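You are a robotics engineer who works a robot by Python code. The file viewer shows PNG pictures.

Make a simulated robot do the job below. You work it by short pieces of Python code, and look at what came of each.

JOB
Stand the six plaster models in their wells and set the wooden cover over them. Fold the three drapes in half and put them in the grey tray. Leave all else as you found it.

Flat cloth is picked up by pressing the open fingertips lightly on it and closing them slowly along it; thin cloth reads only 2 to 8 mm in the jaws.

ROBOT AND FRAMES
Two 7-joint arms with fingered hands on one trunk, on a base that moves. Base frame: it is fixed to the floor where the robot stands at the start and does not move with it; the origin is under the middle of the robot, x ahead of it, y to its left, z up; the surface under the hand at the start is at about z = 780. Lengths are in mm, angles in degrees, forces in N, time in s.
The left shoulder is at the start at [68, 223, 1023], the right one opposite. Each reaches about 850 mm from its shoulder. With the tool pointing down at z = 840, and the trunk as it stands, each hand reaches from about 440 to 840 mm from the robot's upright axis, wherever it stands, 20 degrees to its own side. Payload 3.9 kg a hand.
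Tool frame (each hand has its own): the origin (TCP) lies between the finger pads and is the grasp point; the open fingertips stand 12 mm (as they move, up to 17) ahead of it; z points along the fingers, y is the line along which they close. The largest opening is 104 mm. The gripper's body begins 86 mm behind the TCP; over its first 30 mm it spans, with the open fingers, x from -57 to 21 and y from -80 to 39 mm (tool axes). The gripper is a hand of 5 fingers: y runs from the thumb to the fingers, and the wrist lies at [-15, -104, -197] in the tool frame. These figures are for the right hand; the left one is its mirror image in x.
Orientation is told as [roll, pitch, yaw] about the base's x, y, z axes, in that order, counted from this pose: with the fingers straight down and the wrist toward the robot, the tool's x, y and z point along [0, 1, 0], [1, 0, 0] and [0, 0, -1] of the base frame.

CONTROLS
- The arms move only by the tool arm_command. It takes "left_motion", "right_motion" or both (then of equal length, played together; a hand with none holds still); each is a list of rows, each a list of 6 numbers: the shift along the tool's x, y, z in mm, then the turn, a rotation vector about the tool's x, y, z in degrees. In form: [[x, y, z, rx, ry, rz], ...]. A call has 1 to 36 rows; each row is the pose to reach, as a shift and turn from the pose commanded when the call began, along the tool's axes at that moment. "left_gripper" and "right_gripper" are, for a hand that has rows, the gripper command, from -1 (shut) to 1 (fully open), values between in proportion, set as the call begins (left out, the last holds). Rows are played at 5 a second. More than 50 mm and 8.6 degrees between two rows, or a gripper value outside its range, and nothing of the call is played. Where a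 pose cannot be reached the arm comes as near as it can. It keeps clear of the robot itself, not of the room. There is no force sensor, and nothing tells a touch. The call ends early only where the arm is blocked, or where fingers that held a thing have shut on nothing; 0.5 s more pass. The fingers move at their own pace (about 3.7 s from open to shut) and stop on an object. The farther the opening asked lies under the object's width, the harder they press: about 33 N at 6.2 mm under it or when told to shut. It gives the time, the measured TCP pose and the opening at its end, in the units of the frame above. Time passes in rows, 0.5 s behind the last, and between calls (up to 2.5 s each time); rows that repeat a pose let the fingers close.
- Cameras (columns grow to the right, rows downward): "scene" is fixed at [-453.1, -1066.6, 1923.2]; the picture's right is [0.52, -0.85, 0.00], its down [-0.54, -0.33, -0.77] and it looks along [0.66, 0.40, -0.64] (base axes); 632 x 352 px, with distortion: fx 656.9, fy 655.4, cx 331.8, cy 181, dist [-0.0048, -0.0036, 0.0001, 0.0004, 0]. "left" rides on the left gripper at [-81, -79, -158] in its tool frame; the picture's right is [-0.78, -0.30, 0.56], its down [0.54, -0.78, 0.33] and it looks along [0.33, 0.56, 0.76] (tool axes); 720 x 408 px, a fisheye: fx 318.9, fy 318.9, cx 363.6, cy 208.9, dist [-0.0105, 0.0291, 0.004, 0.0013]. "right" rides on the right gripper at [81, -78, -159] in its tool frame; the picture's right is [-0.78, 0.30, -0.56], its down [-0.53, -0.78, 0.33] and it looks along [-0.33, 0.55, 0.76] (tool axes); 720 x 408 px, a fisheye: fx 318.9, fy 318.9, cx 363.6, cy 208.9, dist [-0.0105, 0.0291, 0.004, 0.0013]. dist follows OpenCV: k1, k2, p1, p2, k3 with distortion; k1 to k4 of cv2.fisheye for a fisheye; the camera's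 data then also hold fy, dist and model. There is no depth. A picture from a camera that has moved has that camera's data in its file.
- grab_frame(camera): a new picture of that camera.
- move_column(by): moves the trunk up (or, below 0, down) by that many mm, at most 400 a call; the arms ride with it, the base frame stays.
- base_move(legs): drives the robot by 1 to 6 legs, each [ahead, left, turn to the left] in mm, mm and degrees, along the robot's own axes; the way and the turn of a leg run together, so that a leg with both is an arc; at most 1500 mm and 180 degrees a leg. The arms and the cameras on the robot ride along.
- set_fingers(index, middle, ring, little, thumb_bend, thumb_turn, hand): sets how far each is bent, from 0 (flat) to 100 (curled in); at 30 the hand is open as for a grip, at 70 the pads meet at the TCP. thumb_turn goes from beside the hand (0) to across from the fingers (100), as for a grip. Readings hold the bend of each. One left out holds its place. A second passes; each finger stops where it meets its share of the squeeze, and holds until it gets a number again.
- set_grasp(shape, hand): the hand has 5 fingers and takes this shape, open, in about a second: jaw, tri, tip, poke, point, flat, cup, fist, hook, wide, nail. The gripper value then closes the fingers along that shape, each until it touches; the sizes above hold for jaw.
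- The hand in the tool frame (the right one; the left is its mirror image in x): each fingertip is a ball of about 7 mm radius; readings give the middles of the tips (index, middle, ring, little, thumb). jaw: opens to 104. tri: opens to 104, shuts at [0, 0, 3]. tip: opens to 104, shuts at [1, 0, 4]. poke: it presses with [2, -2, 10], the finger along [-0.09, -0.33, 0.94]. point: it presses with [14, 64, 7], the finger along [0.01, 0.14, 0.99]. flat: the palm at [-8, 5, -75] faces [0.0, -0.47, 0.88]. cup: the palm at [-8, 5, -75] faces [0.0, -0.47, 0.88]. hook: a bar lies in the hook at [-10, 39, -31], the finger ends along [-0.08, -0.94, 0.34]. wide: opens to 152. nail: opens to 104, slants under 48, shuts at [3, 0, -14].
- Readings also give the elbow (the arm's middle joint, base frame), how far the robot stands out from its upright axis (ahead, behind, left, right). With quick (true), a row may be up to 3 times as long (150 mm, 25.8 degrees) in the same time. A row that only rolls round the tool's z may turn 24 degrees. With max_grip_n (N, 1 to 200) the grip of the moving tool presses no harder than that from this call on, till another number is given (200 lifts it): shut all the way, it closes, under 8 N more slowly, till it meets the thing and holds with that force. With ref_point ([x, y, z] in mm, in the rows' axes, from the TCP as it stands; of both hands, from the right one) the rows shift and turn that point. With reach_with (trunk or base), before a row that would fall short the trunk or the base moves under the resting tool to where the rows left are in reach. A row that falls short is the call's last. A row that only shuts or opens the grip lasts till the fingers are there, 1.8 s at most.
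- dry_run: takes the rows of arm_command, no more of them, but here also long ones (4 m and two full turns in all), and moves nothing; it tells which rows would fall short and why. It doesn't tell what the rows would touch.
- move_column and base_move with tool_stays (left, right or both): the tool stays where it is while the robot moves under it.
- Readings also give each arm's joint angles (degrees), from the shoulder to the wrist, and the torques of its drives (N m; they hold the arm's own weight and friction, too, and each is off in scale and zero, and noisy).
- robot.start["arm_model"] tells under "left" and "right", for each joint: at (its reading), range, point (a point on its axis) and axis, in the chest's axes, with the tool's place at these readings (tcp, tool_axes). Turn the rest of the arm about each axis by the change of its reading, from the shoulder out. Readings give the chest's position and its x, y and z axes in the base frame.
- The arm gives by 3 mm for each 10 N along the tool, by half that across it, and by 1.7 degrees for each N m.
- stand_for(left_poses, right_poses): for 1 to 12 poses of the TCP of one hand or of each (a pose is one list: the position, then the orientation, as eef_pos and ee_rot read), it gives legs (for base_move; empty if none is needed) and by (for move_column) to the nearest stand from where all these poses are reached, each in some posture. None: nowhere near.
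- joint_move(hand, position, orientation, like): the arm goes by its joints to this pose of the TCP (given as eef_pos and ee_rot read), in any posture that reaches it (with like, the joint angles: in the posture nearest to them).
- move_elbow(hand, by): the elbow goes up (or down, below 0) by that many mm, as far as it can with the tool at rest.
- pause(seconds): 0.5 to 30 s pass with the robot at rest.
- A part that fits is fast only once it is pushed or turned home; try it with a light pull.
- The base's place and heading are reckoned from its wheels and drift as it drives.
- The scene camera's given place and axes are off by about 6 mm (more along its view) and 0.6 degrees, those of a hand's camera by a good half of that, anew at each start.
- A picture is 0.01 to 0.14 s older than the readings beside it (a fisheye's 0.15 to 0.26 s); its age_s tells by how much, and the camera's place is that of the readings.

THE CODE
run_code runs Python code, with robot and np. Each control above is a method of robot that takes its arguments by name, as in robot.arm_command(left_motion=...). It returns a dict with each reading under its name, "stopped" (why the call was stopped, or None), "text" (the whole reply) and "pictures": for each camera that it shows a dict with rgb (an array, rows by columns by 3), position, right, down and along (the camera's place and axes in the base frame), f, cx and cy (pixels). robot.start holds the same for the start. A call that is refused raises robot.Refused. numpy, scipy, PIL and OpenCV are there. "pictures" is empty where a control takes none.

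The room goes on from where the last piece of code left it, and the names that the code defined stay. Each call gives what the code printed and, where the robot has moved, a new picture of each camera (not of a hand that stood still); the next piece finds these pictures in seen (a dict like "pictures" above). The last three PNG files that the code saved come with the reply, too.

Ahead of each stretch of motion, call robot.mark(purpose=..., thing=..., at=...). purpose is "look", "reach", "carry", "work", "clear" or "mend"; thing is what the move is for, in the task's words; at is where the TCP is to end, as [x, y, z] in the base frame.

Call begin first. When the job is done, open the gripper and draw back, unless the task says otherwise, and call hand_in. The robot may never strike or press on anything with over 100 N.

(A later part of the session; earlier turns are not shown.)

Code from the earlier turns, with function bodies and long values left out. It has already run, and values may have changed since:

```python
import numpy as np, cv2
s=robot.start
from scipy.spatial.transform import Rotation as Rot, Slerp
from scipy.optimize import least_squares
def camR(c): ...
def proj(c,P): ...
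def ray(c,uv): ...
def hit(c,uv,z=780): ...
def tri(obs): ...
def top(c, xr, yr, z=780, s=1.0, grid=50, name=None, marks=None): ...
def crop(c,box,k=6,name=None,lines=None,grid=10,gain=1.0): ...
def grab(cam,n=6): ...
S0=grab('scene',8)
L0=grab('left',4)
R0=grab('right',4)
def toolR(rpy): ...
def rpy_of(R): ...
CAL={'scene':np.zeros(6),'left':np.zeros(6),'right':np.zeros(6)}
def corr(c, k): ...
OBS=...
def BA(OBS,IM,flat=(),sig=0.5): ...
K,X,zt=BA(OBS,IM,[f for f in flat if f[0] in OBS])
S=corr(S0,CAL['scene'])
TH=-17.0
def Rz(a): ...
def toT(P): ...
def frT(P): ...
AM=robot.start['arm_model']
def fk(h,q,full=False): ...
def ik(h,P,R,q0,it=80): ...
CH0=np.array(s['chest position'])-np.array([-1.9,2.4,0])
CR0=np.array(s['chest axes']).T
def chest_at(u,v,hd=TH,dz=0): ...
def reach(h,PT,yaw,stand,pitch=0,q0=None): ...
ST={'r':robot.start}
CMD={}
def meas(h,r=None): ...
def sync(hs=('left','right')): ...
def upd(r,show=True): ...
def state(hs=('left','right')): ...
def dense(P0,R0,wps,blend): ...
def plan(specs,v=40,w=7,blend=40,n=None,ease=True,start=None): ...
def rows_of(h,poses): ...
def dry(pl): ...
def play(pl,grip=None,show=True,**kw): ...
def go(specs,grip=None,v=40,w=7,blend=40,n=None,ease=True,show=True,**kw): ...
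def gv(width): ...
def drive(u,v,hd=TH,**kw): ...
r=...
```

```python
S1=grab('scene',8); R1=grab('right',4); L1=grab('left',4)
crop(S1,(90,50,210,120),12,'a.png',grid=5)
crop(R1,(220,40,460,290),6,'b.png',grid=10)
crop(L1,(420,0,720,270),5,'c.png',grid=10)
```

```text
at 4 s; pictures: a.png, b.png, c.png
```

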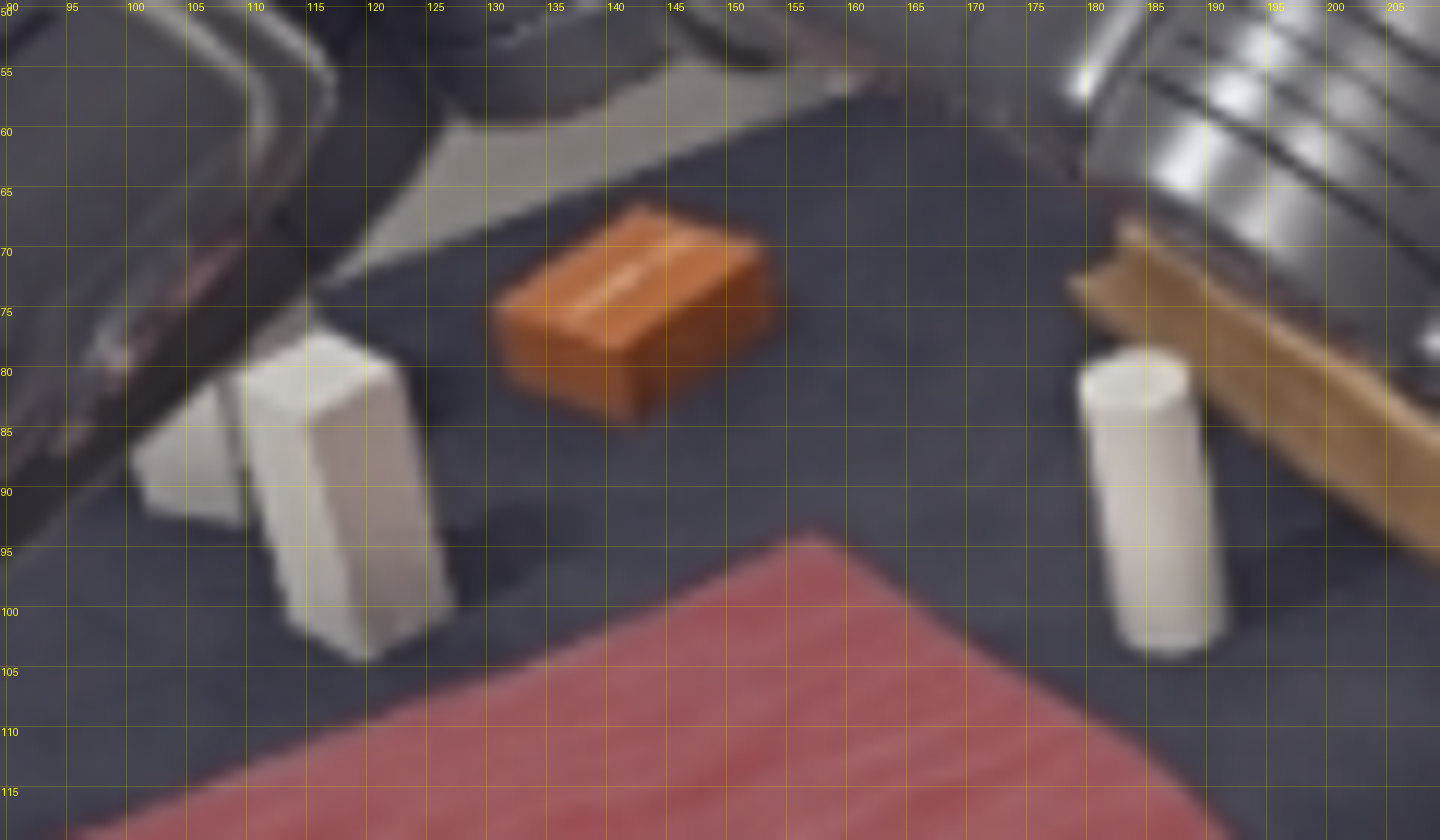

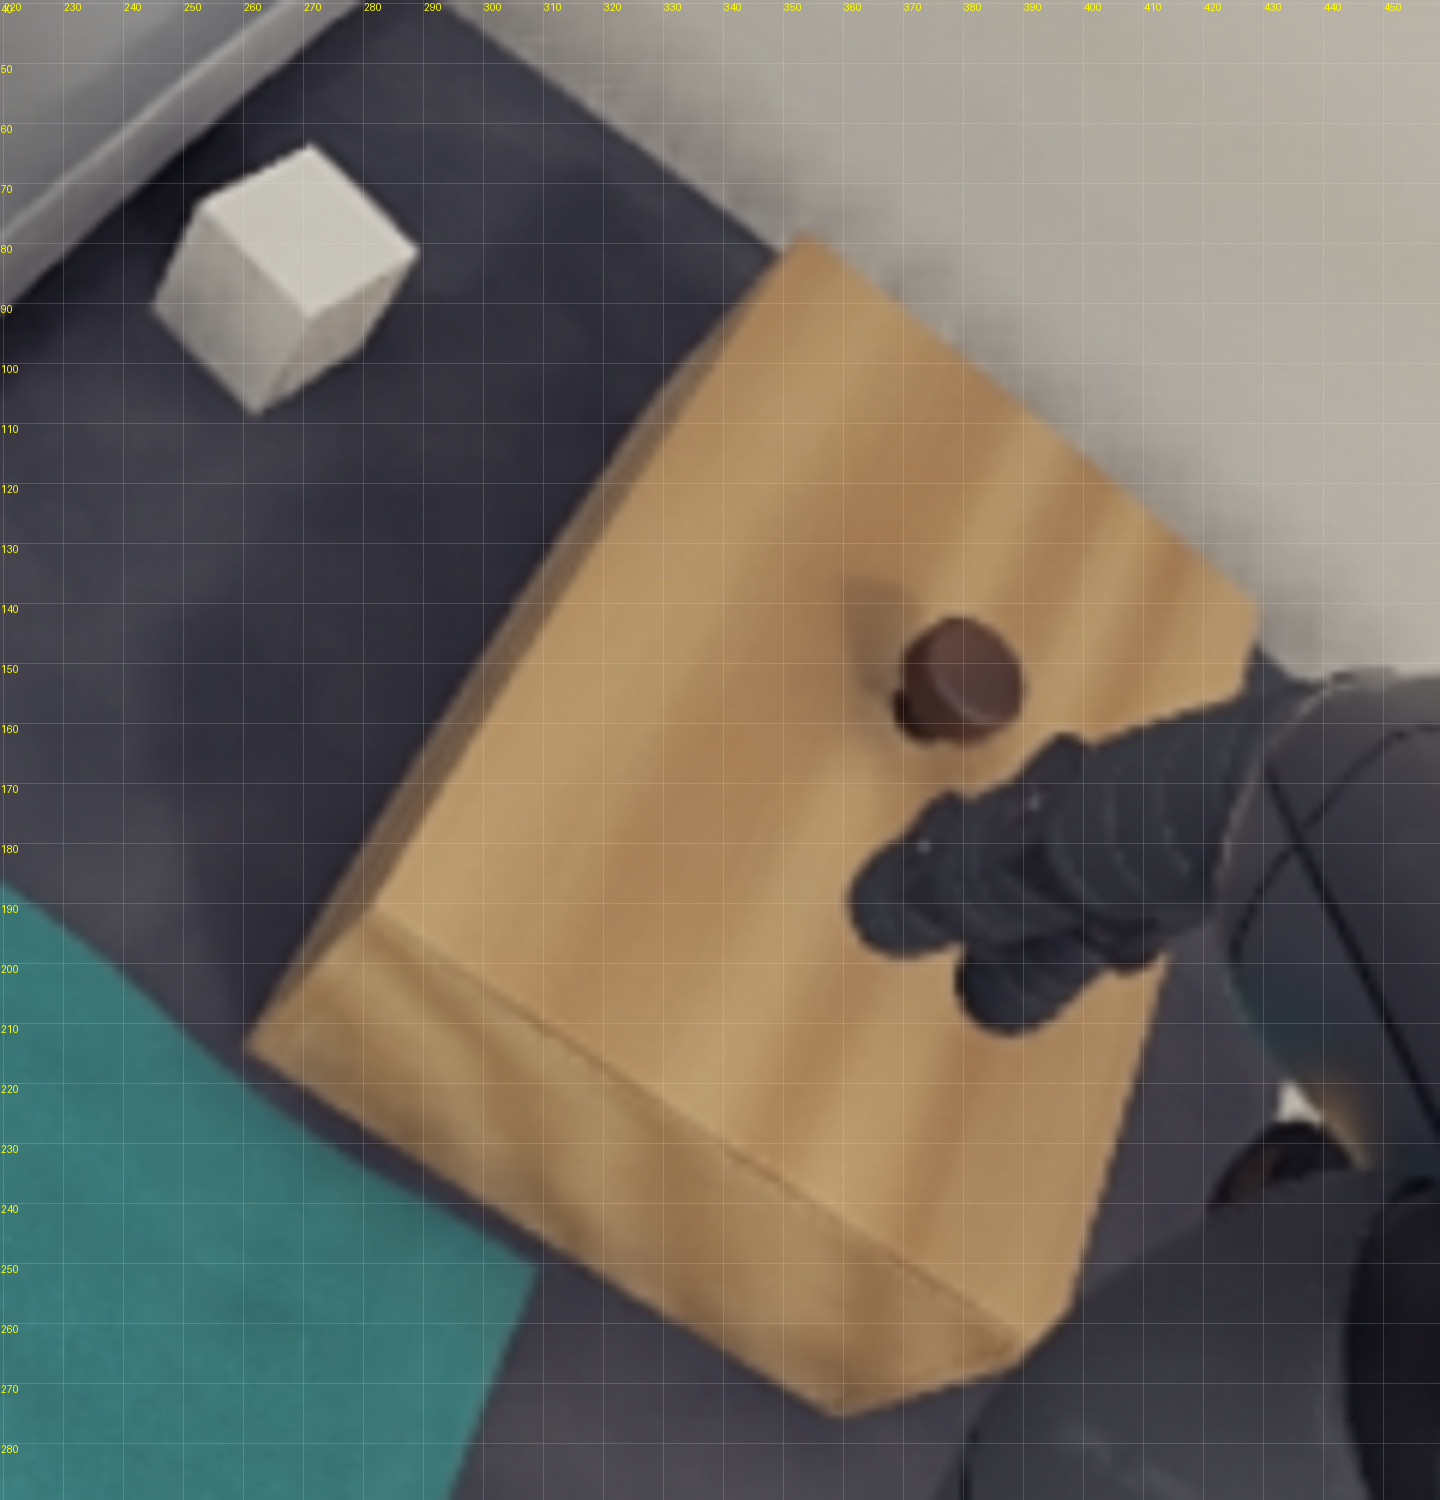

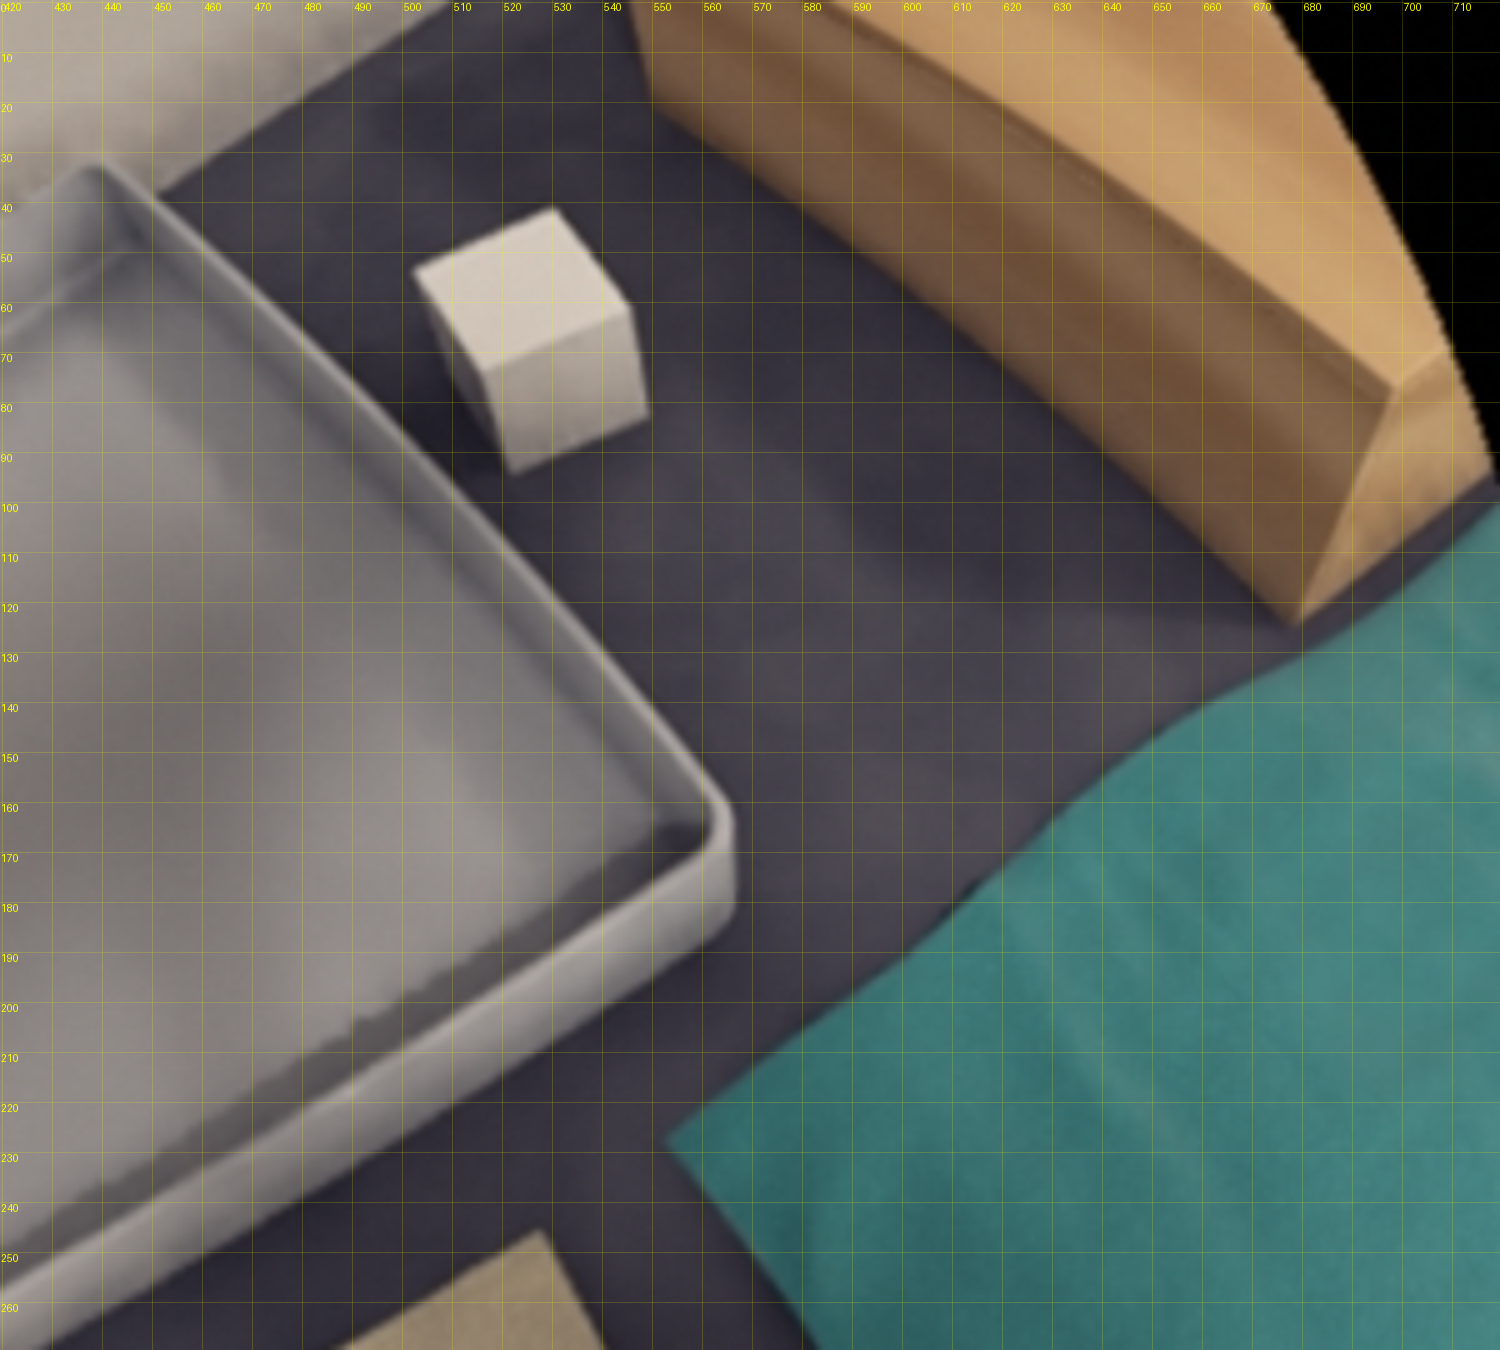

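```python
for n,uv,z in [('orange',(142,85.3),780),('orange',(154,77),780),('orange',(132,81.5),780),('scylB',(187,101),780)]: print(n,hit(S,uv,z)[0])
pl=plan({'right':[([690,-475,975],[0,0,-28]),([712,-470,895],[0,0,-30.4])],'left':[([690,420,985],[0,0,15]),([697,490,915],[0,0,18.7])]},v=42,blend=90)
print(len(pl['left']),dry(pl))
```

```text
orange [770.8 423.  780. ]
orange [829.6 426.5 780. ]
orange [770.3 467.3 780. ]
scylB [779.1 237.7 780. ]
19 every row is in reach
left fingertips at the last pose, as now bent (base frame): [[754.0, 502.0, 912.0], [750.0, 518.0, 911.0], [682.0, 513.0, 968.0], [677.0, 522.0, 971.0], [641.0, 472.0, 913.0]]
right fingertips at the last pose, as now bent (base frame): [[766.0, -492.0, 894.0], [758.0, -507.0, 893.0], [693.0, -487.0, 953.0], [686.0, -495.0, 958.0], [660.0, -439.0, 895.0]]
at 4 s; pictures: scene
```

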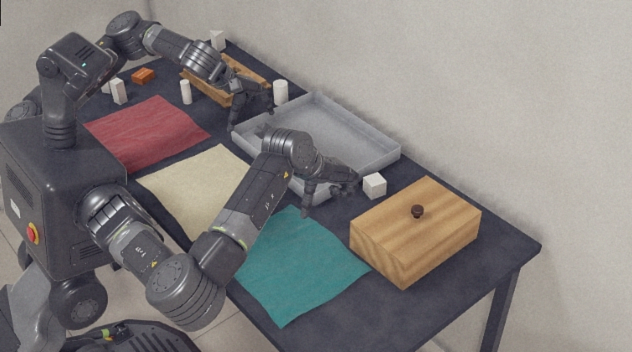

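```python
robot.mark(purpose='reach',thing='plaster cube (right hand) and hexagonal prism (left hand)',at=[712,-470,812])
r=play(pl,{'left':gv(76),'right':gv(70)})
print(r['left_fingertips'],r['right_fingertips'])
R2=grab('right',4); L2=grab('left',4)
crop(R2,(220,130,480,390),5,'a.png',grid=10)
crop(L2,(240,60,560,390),5,'b.png',grid=10)
```

```text
right [711.4, -468.7, 897.0] [0.0, 0.0, -30.6] w 69.9 q [-53.7, 146.5, 57.1, 67.8, 87.8, -55.0, 51.2]
left [696.9, 490.8, 915.4] [-0.1, 0.3, 18.6] w 76.8 q [115.2, 98.2, -84.9, 95.6, 70.5, -76.9, 31.7]
t 9.0 base [108.1, 5.5, -16.9] chest [139.7, -0.5, 1031.2]
right err [-0.6  1.3  2. ] rows 19
left err [-0.1  0.8  0.4] rows 19
[[-9.2, 45.3, 4.1], [9.5, 45.5, 3.9], [25.0, -8.1, -55.4], [36.3, -7.7, -62.9], [0.3, -45.0, 2.3]] [[7.8, 41.7, 4.6], [-9.5, 42.6, 4.1], [-24.8, -6.8, -55.2], [-37.1, -8.3, -60.6], [0.1, -42.8, 2.7]]
at 9 s; pictures: scene, right, left, a.png, b.png
```

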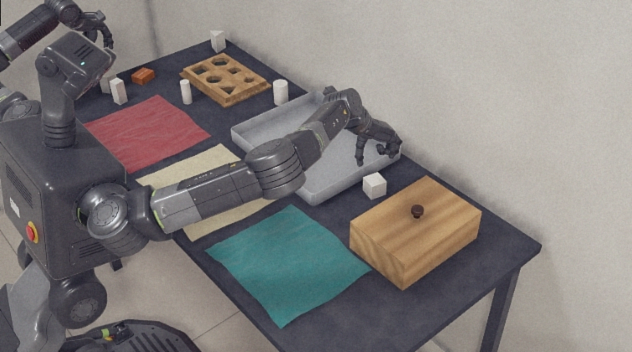

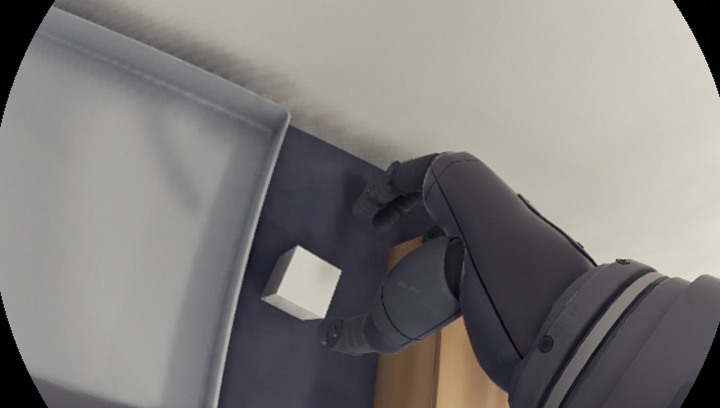

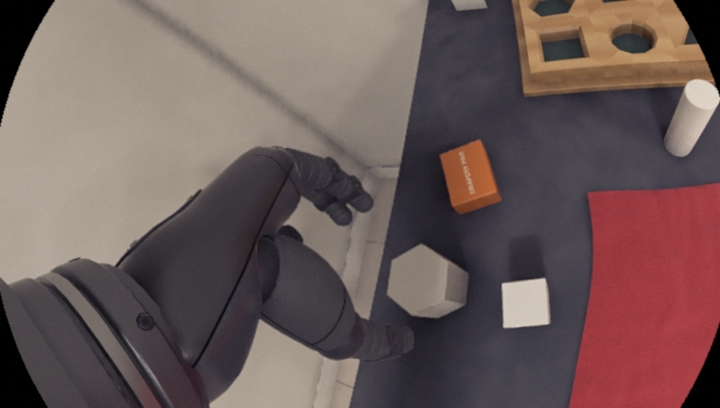

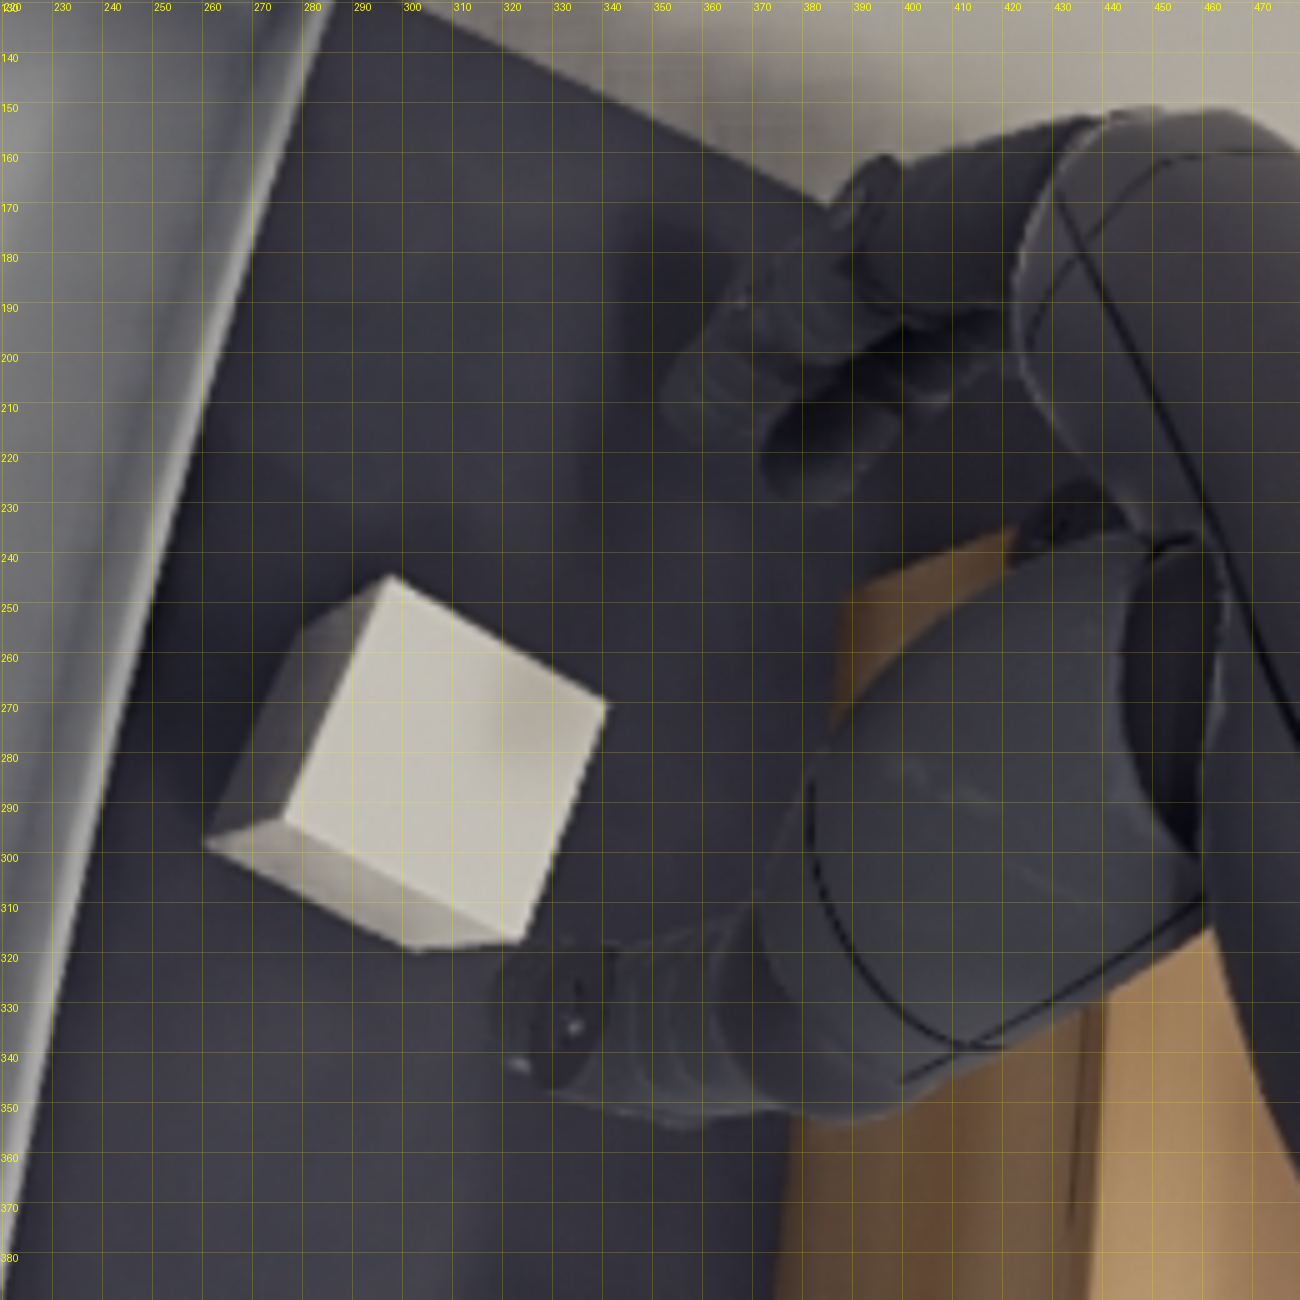

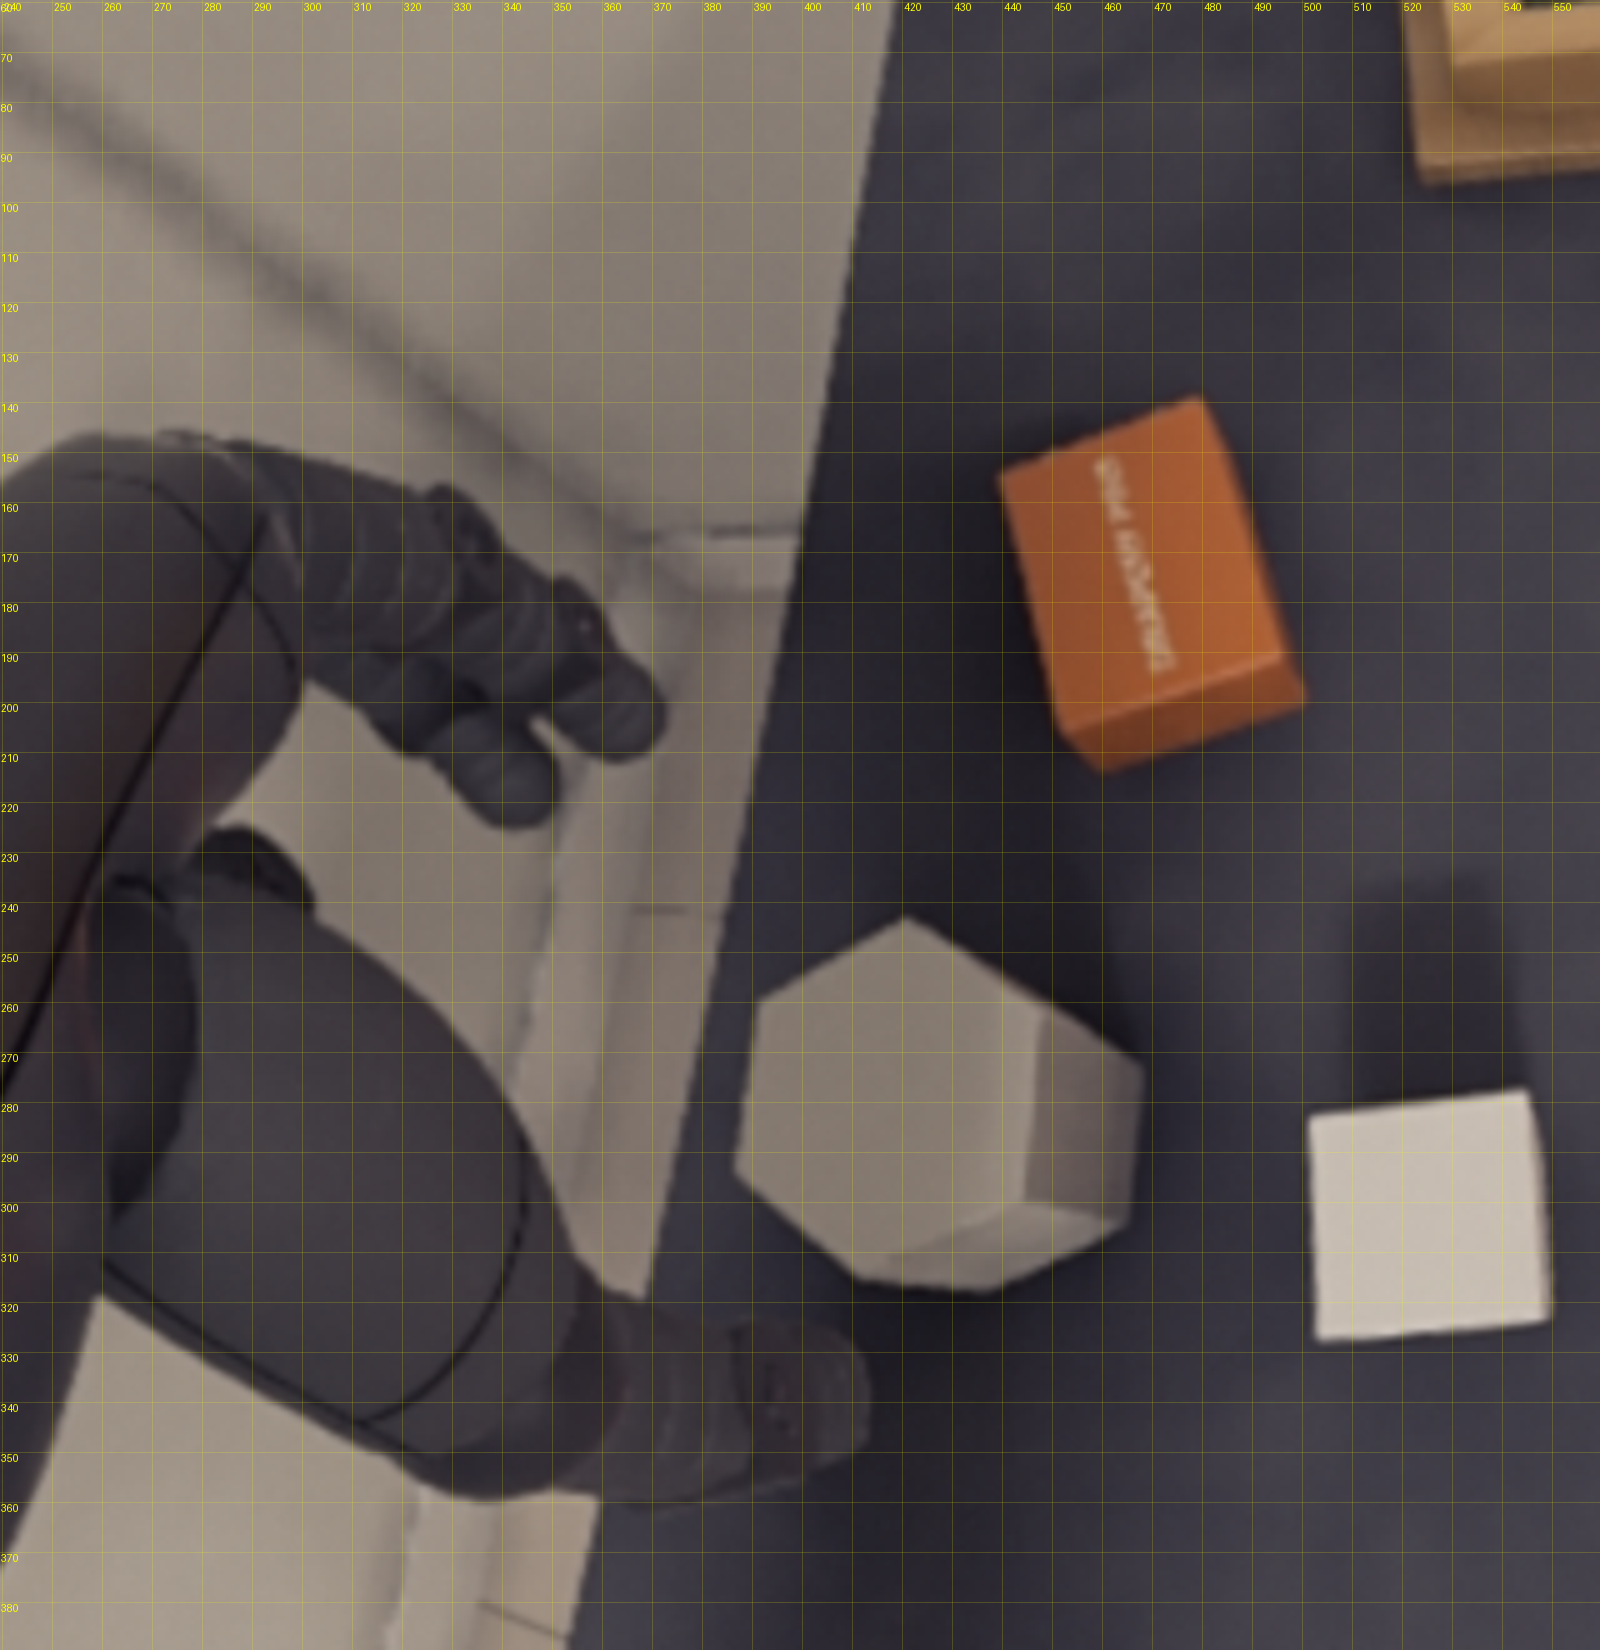

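```python
class Fit:
    def __init__(s): s.p={}; s.prior={}; s.obs=[]; s.im={}; s.stand={}; s.extra=[]
    def par(s,n,v,sig=None,mean=None):
        s.p[n]=np.array(v,float).ravel()
        if sig is not None: s.prior[n]=(np.array(v if mean is None else mean,float).ravel(),np.array(sig,float))
    def add_stand(s,k,base,sig=(6,6,.5),v=(0,0,0)):
        s.stand[k]=np.array([base[0],base[1],0.]); s.par('st'+k,v,sig)
    def add_im(s,n,cam,c,st,sig=(.06,.06,.06,.5,.5,.5)):
        s.im[n]=(cam,c,st)
        if cam!='scene': s.par('im'+n,np.zeros(6),sig)
    def w_of(s,st,P,p=None):
        p=p or s.p; d=p['st'+st]; b=s.stand[st]; return (np.array(P,float)-b)@Rz(d[2]).T+b+[d[0],d[1],0]
    def o_of(s,st,P,p=None):
        p=p or s.p; d=p['st'+st]; b=s.stand[st]; return (np.array(P,float)-b-[d[0],d[1],0])@Rz(d[2])+b
    def cam(s,n,p=None):
        p=p or s.p; cam,c,st=s.im[n]
        if cam=='scene': return corr(c,p['cal'+cam])
        o=corr(c,p['cal'+cam]+p['im'+n]); R=Rz(p['st'+st][2]); o['position']=s.w_of(st,o['position'],p)
        for k in ('right','down','along'): o[k]=R@o[k]
        return o
    def add(s,im,fn,uv,sig=.5,tag=''): s.obs.append((im,fn,np.array(uv,float),sig,tag))
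    def solve(s,free=None,verbose=True,only=None):
        names=[n for n in s.p if free is None or n in free]; sz=np.cumsum([0]+[len(s.p[n]) for n in names])
        obs=[o for o in s.obs if only is None or o[0] in only]
        def unpack(x):
            p=dict(s.p); p.update({n:x[sz[i]:sz[i+1]] for i,n in enumerate(names)}); return p
        by={}
        for o in obs: by.setdefault(o[0],[]).append(o)
        def res(x):
            p=unpack(x); r=[]
            for im,L in by.items():
                c=s.cam(im,p); uv=proj(c,[o[1](p) for o in L]); r.append(((uv-np.array([o[2] for o in L]))/np.array([[o[3]] for o in L])).ravel())
            for n in names:
                if n in s.prior: r.append((p[n]-s.prior[n][0])/s.prior[n][1])
            for f in s.extra: r.append(np.atleast_1d(f(p)))
            return np.concatenate(r)
        o=least_squares(res,np.concatenate([s.p[n] for n in names]),loss='soft_l1',max_nfev=25,x_scale='jac'); s.p=unpack(o.x)
        cov=np.linalg.pinv(o.jac.T@o.jac); s.sd={n:np.sqrt(np.diag(cov))[sz[i]:sz[i+1]] for i,n in enumerate(names)}
        for im,L in by.items():
            c=s.cam(im); e=proj(c,[o[1](s.p) for o in L])-np.array([o[2] for o in L])
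            if verbose: print(im,'n',len(L),'rms %.2f'%np.sqrt((e**2).mean()),[(o[4],np.round(x,1).tolist()) for o,x in zip(L,e) if np.abs(x).max()>2*o[3]])
    def show(s,*ns):
        for n in ns: print(n,np.round(s.p[n],2).tolist(),'+-',np.round(s.sd.get(n,0),2).tolist())
F=Fit()
F.par('calscene',CAL['scene'],[.6,.6,.6,6,6,10],np.zeros(6))
for h in ('left','right'): F.par('cal'+h,CAL[h],[.3,.3,.3,3,3,3],np.zeros(6))
F.par('zt',[780.5],[4],[780])
F.add_stand('0',[0,0],(.01,.01,.001)); F.add_stand('A',ST['r']['robot x, y, heading'],(3,3,.3))
F.add_im('S0','scene',S0,'0')
for n,c,cam,st in [('L0',L0,'left','0'),('R0',R0,'right','0'),('L1',L1,'left','A'),('R1',R1,'right','A'),('L2',L2,'left','A'),('R2',R2,'right','A')]: F.add_im(n,cam,c,st)
# prism: x,y,yaw(face normal),width across flats (in-circle diameter),height ; vertex k lies at yaw+180/n+360k/n
NS={'cube':4,'hex':6,'sq':4,'tri':3}
def vert(name,k,topf):
    n=NS[name]
    def f(p):
        x,y,a,w,h=p[name]; r=w/2/np.cos(np.pi/n); t=np.radians(a+180/n+360*k/n)
        return np.array([x+r*np.cos(t),y+r*np.sin(t),p['zt'][0]+h*topf])
    return f
def boxv(name,sx,sy,topf):
    def f(p):
        x,y,a,l,w,h=p[name]; return np.array([x,y,p['zt'][0]+h*topf])+Rz(a)@[sx*l/2,sy*w/2,0]
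    return f
def pt(name): return lambda p:p[name]
def ptz(name,dz): return lambda p:np.r_[p[name],p['zt'][0]+dz]
F.par('cube',[712,-470,-30,45,45]); F.par('hex',[697,490,19,48,60]); F.par('sq',[668,418,-5,30,70]); F.par('cover',[602,-641,-17,259,177,87])
ck={'FL':0,'NL':1,'NR':2,'FR':3}; bk={'FL':(1,1),'NL':(-1,1),'NR':(-1,-1),'FR':(1,-1)}
def addcube(im,d):
    for k,uv in d.items(): F.add(im,vert('cube',ck[k[1:]],k[0]=='T'),uv,tag='cube'+k)
def addbox(name,im,d,sig=.5):
    for k,uv in d.items(): F.add(im,boxv(name,*bk[k[1:]],k[0]=='T'),uv,sig,tag=name+k)
for n,d in OBS.items():
    if n.startswith('cu'):
        for im,uv in d.items(): addcube(im,{n[2:]:uv})
    elif n.startswith('co'):
        for im,uv in d.items(): addbox('cover',im,{n[2:]:uv})
    elif n[:3] in('red','yel','tea'):
        F.par(n,X[n]); F.extra.append(lambda p,n=n:(p[n][2]-p['zt'][0]-2)/1.5)
        for im,uv in d.items(): F.add(im,pt(n),uv,tag=n)
addcube('R2',dict(TFL=(297.7,244.3),TFR=(341.5,270.3),TNR=(324.1,317.7),TNL=(276.1,293.3),BNL=(259.9,298.1),BNR=(302.3,320.1),BFL=(279.5,255.7)))
addcube('R1',dict(TNL=(252.7,73.3),TFL=(271.3,63.5),TFR=(289.5,81.5),TNR=(271,92.8),BNL=(244.7,90.5),BNR=(262,108.8),BFR=(279.8,97.5)))
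addcube('L1',dict(TFL=(501.9,53.7),TFR=(530.5,40.9),TNR=(545.5,60.7),TNL=(515.5,73.9),BNL=(522.1,94.5),BNR=(549.5,82.5)))
addbox('cover','R1',dict(BNL=(260,214),TNL=(281.5,190.7),TFL=(353.7,78),TFR=(429.7,140.7),BNR=(359.2,275.8)))
addbox('cover','L1',dict(BNL=(678.1,124.9),TNL=(698.1,77.1)))
addbox('cover','R0',dict(TNR=(442.5,347.5)))
addbox('cover','S0',dict(TFL=(426.3,174.5),TFR=(481.3,210.9),BNR=(402.1,290.3),BFR=(476.3,237.5)))
F.add('L1',pt('teaFL'),(551.9,227.3),tag='teaFL'); F.add('L1',pt('yelFR'),(527.5,245.1),tag='yelFR')
for k,uv in zip([5,0,1,2,3,4],[(420.7,242.7),(391.1,259.5),(386.3,293.7),(411.5,315.3),(444.1,299.7),(448.1,262.1)]): F.add('L2',vert('hex',k,1),uv,tag='hexT%d'%k)
for k,uv in zip([4,3,2],[(468.5,272.7),(465.1,303.9),(437.5,318.1)]): F.add('L2',vert('hex',k,0),uv,tag='hexB%d'%k)
for k,topf,uv in [(2,0,(101.7,92.2)),(3,1,(106.3,77)),(3,0,(109.8,93.5))]: F.add('S0',vert('hex',k,topf),uv,.8,tag='hex')
for k,uv in zip([0,3,2,1],[(501.1,282.7),(544.9,277.3),(549.3,323.7),(502.7,327.7)]): F.add('L2',vert('sq',k,1),uv,tag='sq')
for k,topf,uv in [(1,1,(108.7,80.8)),(0,1,(116.3,77)),(3,1,(122.7,80.2)),(2,1,(114.8,84.3)),(2,0,(119.5,104.7)),(3,0,(127.4,100.6)),(1,0,(113.2,101.4))]: F.add('S0',vert('sq',k,topf),uv,tag='sq')
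F.solve(); F.show('calscene','calleft','calright','zt','stA','cube','hex','sq','cover')
for h,im in (('left','L2'),('right','R2')):
    P,R=meas(h); tips=np.array(ST['r'][h+'_fingertips'])@R.T+P; print(h,proj(F.cam(im),F.w_of('A',tips))[[0,1,4]])
```

```text
S0 n 26 rms 0.22 []
L0 n 10 rms 0.13 []
R0 n 15 rms 0.24 []
R2 n 7 rms 0.17 []
R1 n 12 rms 0.20 []
L1 n 10 rms 0.18 []
L2 n 13 rms 0.28 []
calscene [0.68, 0.27, 0.55, -0.9, 1.98, 3.56] +- [0.17, 0.14, 0.14, 4.46, 5.09, 4.61]
calleft [-0.01, -0.05, -0.06, 0.26, 1.33, 3.31] +- [0.14, 0.19, 0.15, 2.12, 2.33, 2.57]
calright [-0.21, -0.07, 0.11, 3.66, 1.5, -2.54] +- [0.16, 0.14, 0.11, 2.61, 1.98, 2.35]
zt [780.85] +- [2.65]
stA [-0.68, 0.08, 0.17] +- [1.15, 1.38, 0.11]
cube [711.6, -470.13, -29.8, 44.96, 44.42] +- [2.22, 2.28, 0.31, 0.26, 0.43]
hex [698.67, 495.02, 16.96, 51.57, 58.7] +- [3.22, 2.63, 0.4, 0.46, 0.92]
sq [664.32, 411.92, -4.88, 30.33, 74.19] +- [3.08, 2.49, 0.54, 0.35, 1.31]
cover [601.24, -641.69, -17.01, 257.77, 177.29, 87.01] +- [2.38, 2.27, 0.19, 1.26, 0.81, 0.67]
left [[361.1 201.8]
 [339.9 216.2]
 [394.2 335.9]]
right [[361.2 207.2]
 [381.1 219.2]
 [328.8 328.1]]
at 9 s; pictures: none, as the robot has not moved
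```

```python
def addtip(h,c,tip,uv,sig=1.0):
    P,R=meas(h); W=np.array(tip)@R.T+P
    F.extra.append(lambda p,c=c,W=W,uv=np.array(uv),h=h:(proj(corr(c,p['cal'+h]),W)[0]-uv)/sig)
ft=ST['r']['left_fingertips']; addtip('left',L2,ft[0],(363.1,202.5)); addtip('left',L2,ft[1],(342.1,215.9))
ft=ST['r']['right_fingertips']; addtip('right',R2,ft[0],(360.7,209.5)); addtip('right',R2,ft[1],(381.1,221.1))
F.solve(verbose=False); F.show('calleft','calright','zt','stA','cube','hex','sq')
crop(L2,(500,0,720,170),7,'a.png',grid=10,gain=1.2)
top(F.cam('L2'),(800,1060),(100,380),z=810.5,s=4,grid=20,name='b.png')
S2=grab('scene',8); crop(S2,(170,40,300,115),12,'c.png',grid=5)
```

```text
calleft [-0.02, -0.02, -0.02, -0.94, 1.11, 3.01] +- [0.14, 0.18, 0.12, 0.85, 0.76, 1.57]
calright [-0.23, -0.08, 0.13, 3.73, 0.09, -3.3] +- [0.15, 0.13, 0.1, 0.73, 0.75, 1.35]
zt [781.88] +- [1.56]
stA [-0.75, 0.43, 0.16] +- [1.06, 1.21, 0.11]
cube [712.6, -469.32, -29.78, 44.97, 44.43] +- [1.31, 1.07, 0.3, 0.26, 0.43]
hex [698.89, 496.21, 17.01, 51.59, 58.65] +- [2.14, 1.38, 0.39, 0.45, 0.91]
sq [664.56, 413.06, -4.84, 30.32, 74.22] +- [1.96, 1.29, 0.53, 0.35, 1.29]
at 9 s; pictures: a.png, b.png, c.png
```

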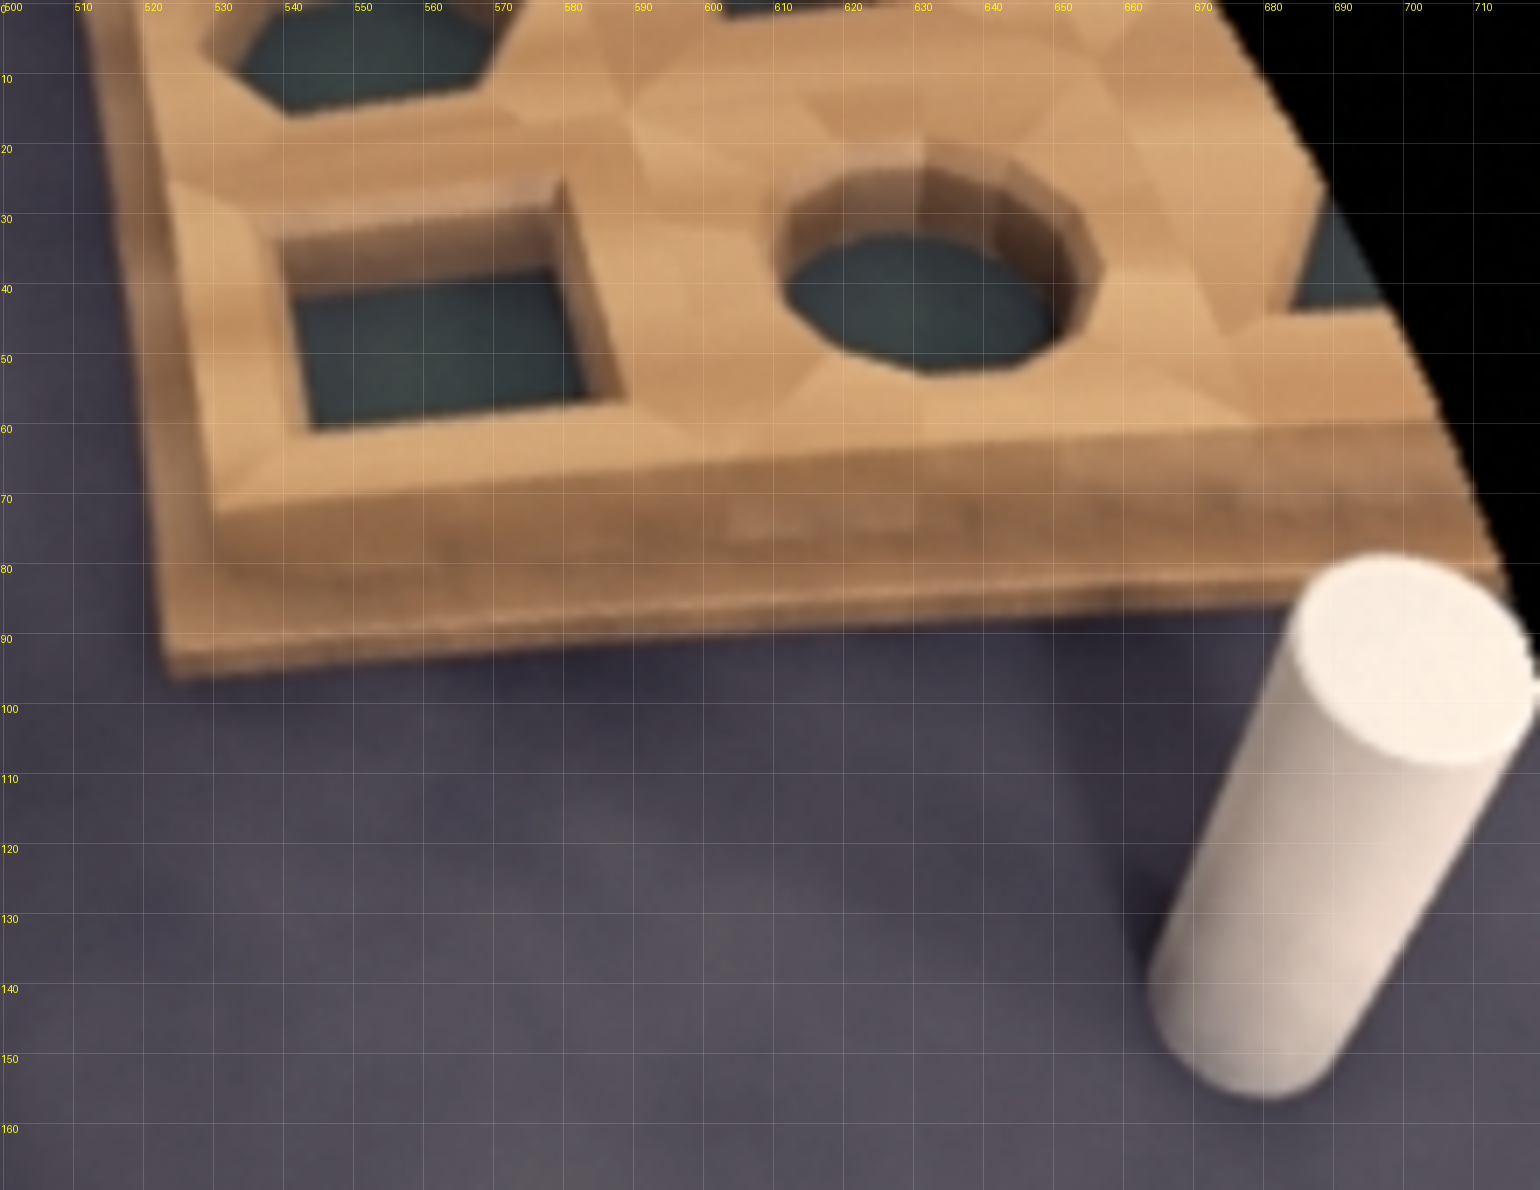

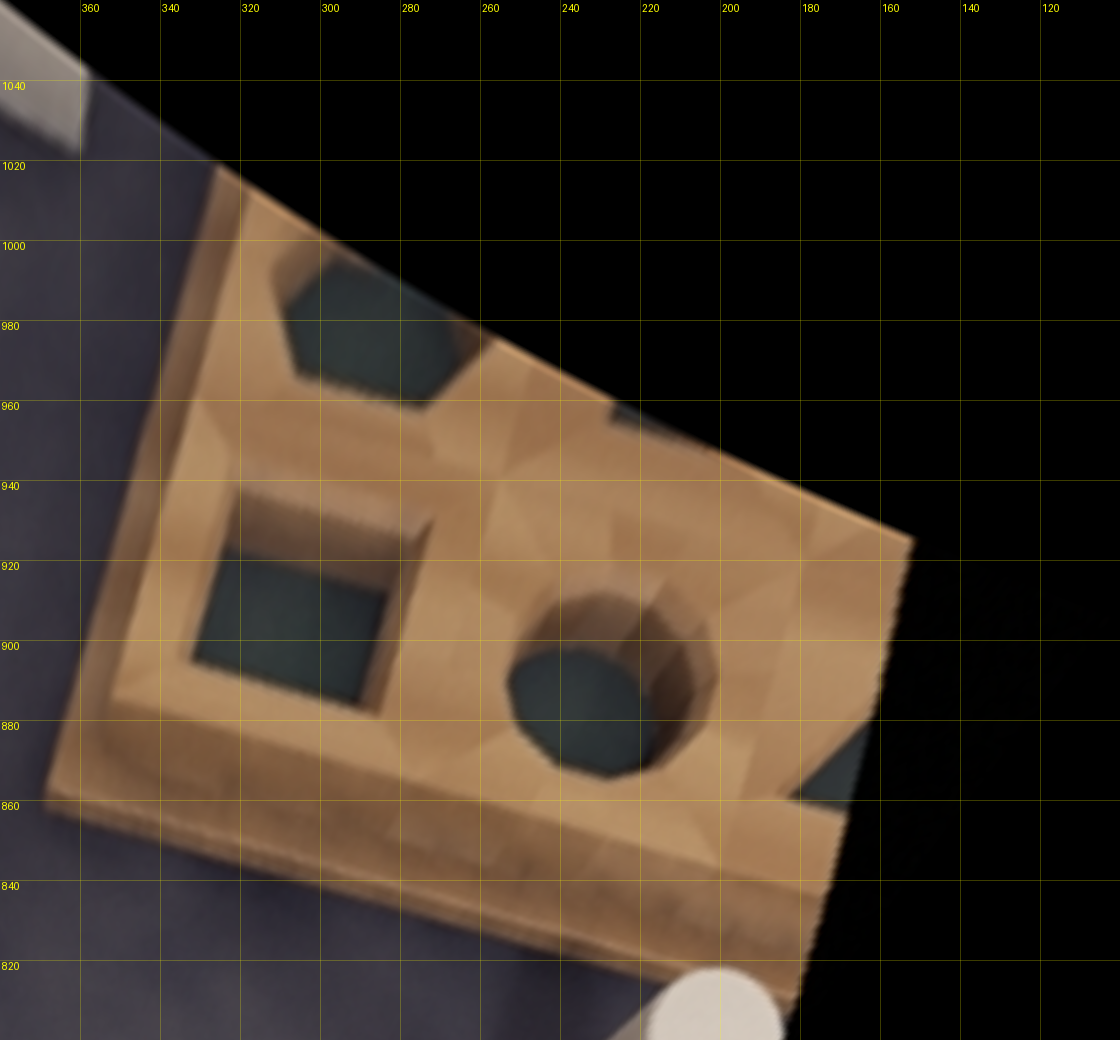

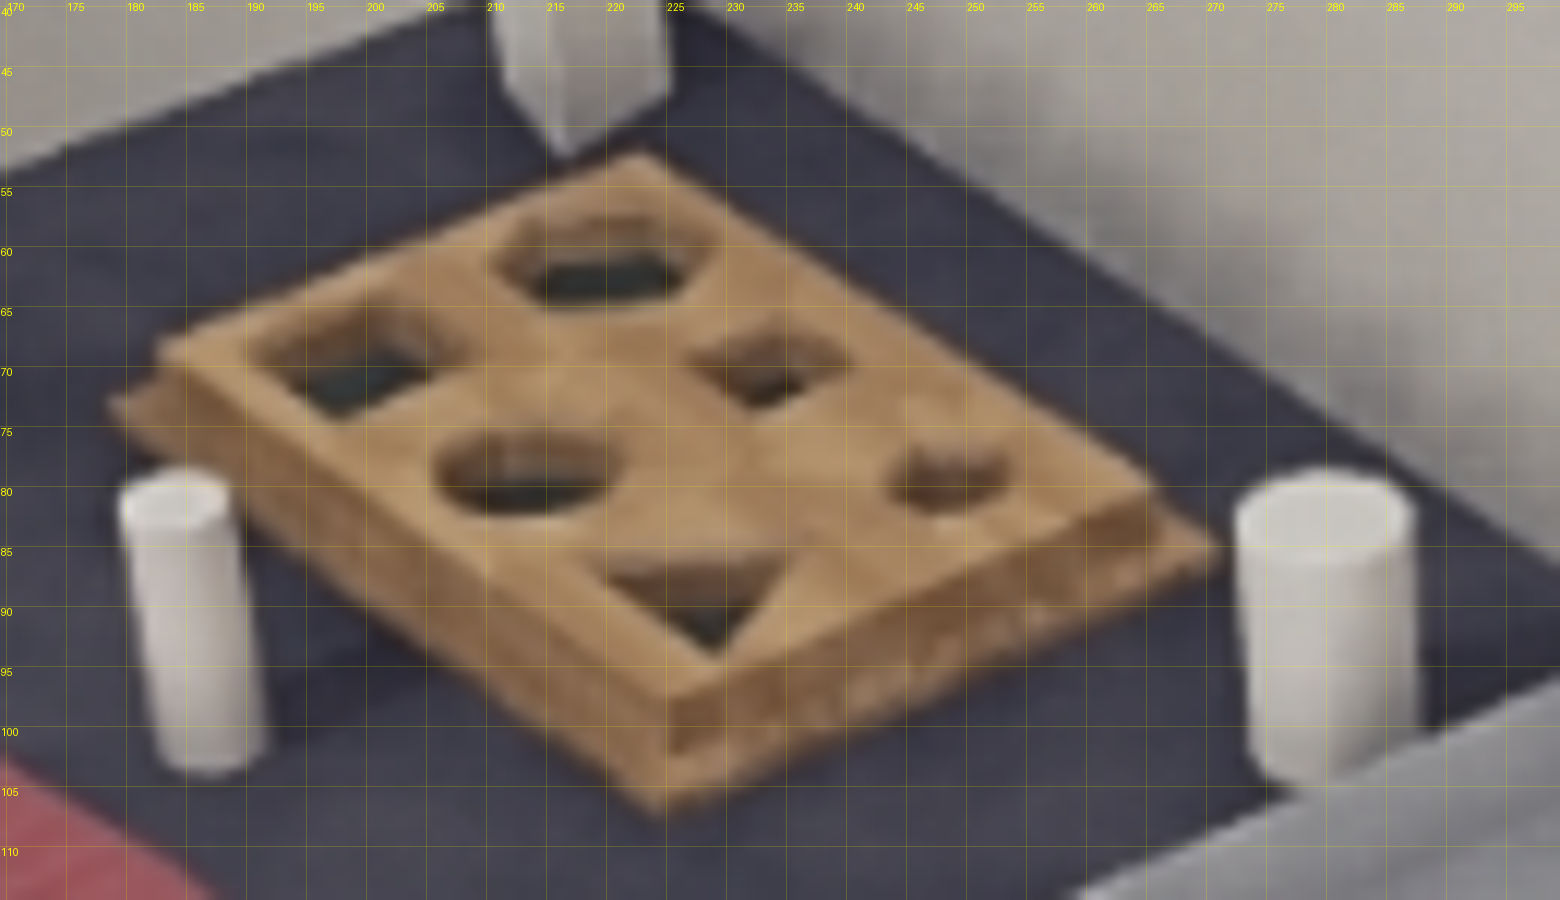

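```python
def opose(st,name):
    v=F.p[name]; P=F.o_of(st,[v[0],v[1],F.p['zt'][0]]); return P,v[2]-F.p['st'+st][2]
pc,yc=opose('A','cube'); ph,yh=opose('A','hex'); print(pc,yc,ph,yh)
gc=pc+[0,0,44.5-8.5]; gh=ph+[0,0,58.7-14]
r=go({'right':[(gc+[0,0,35],[0,0,yc]),(gc,None)],'left':[(gh+[0,0,40],[0,0,yh]),(gh,None)]},v=22,blend=15)
R3=grab('right',3); L3=grab('left',3)
crop(R3,(240,150,460,390),4,'a.png',grid=10,gain=1.3)
crop(L3,(270,150,490,390),4,'b.png',grid=10,gain=1.3)
```

```text
[ 712.  -471.5  781.9] -29.94397948651167 [701.  494.1 781.9] 16.849894496424888
right [712.0, -470.3, 819.1] [-0.1, 0.1, -30.1] w 69.9 q [-60.0, 146.6, 53.8, 69.0, 82.6, -47.2, 56.9]
left [700.8, 494.6, 826.8] [0.0, 0.0, 16.8] w 76.8 q [106.9, 100.6, -93.7, 96.4, 69.1, -59.6, 34.7]
t 10.8 base [108.1, 5.5, -16.9] chest [139.9, -0.5, 1031.2]
right err [-0.   1.2  1.2] rows 7
left err [-0.2  0.5  0.2] rows 7
at 11 s; pictures: scene, right, left, a.png, b.png
```

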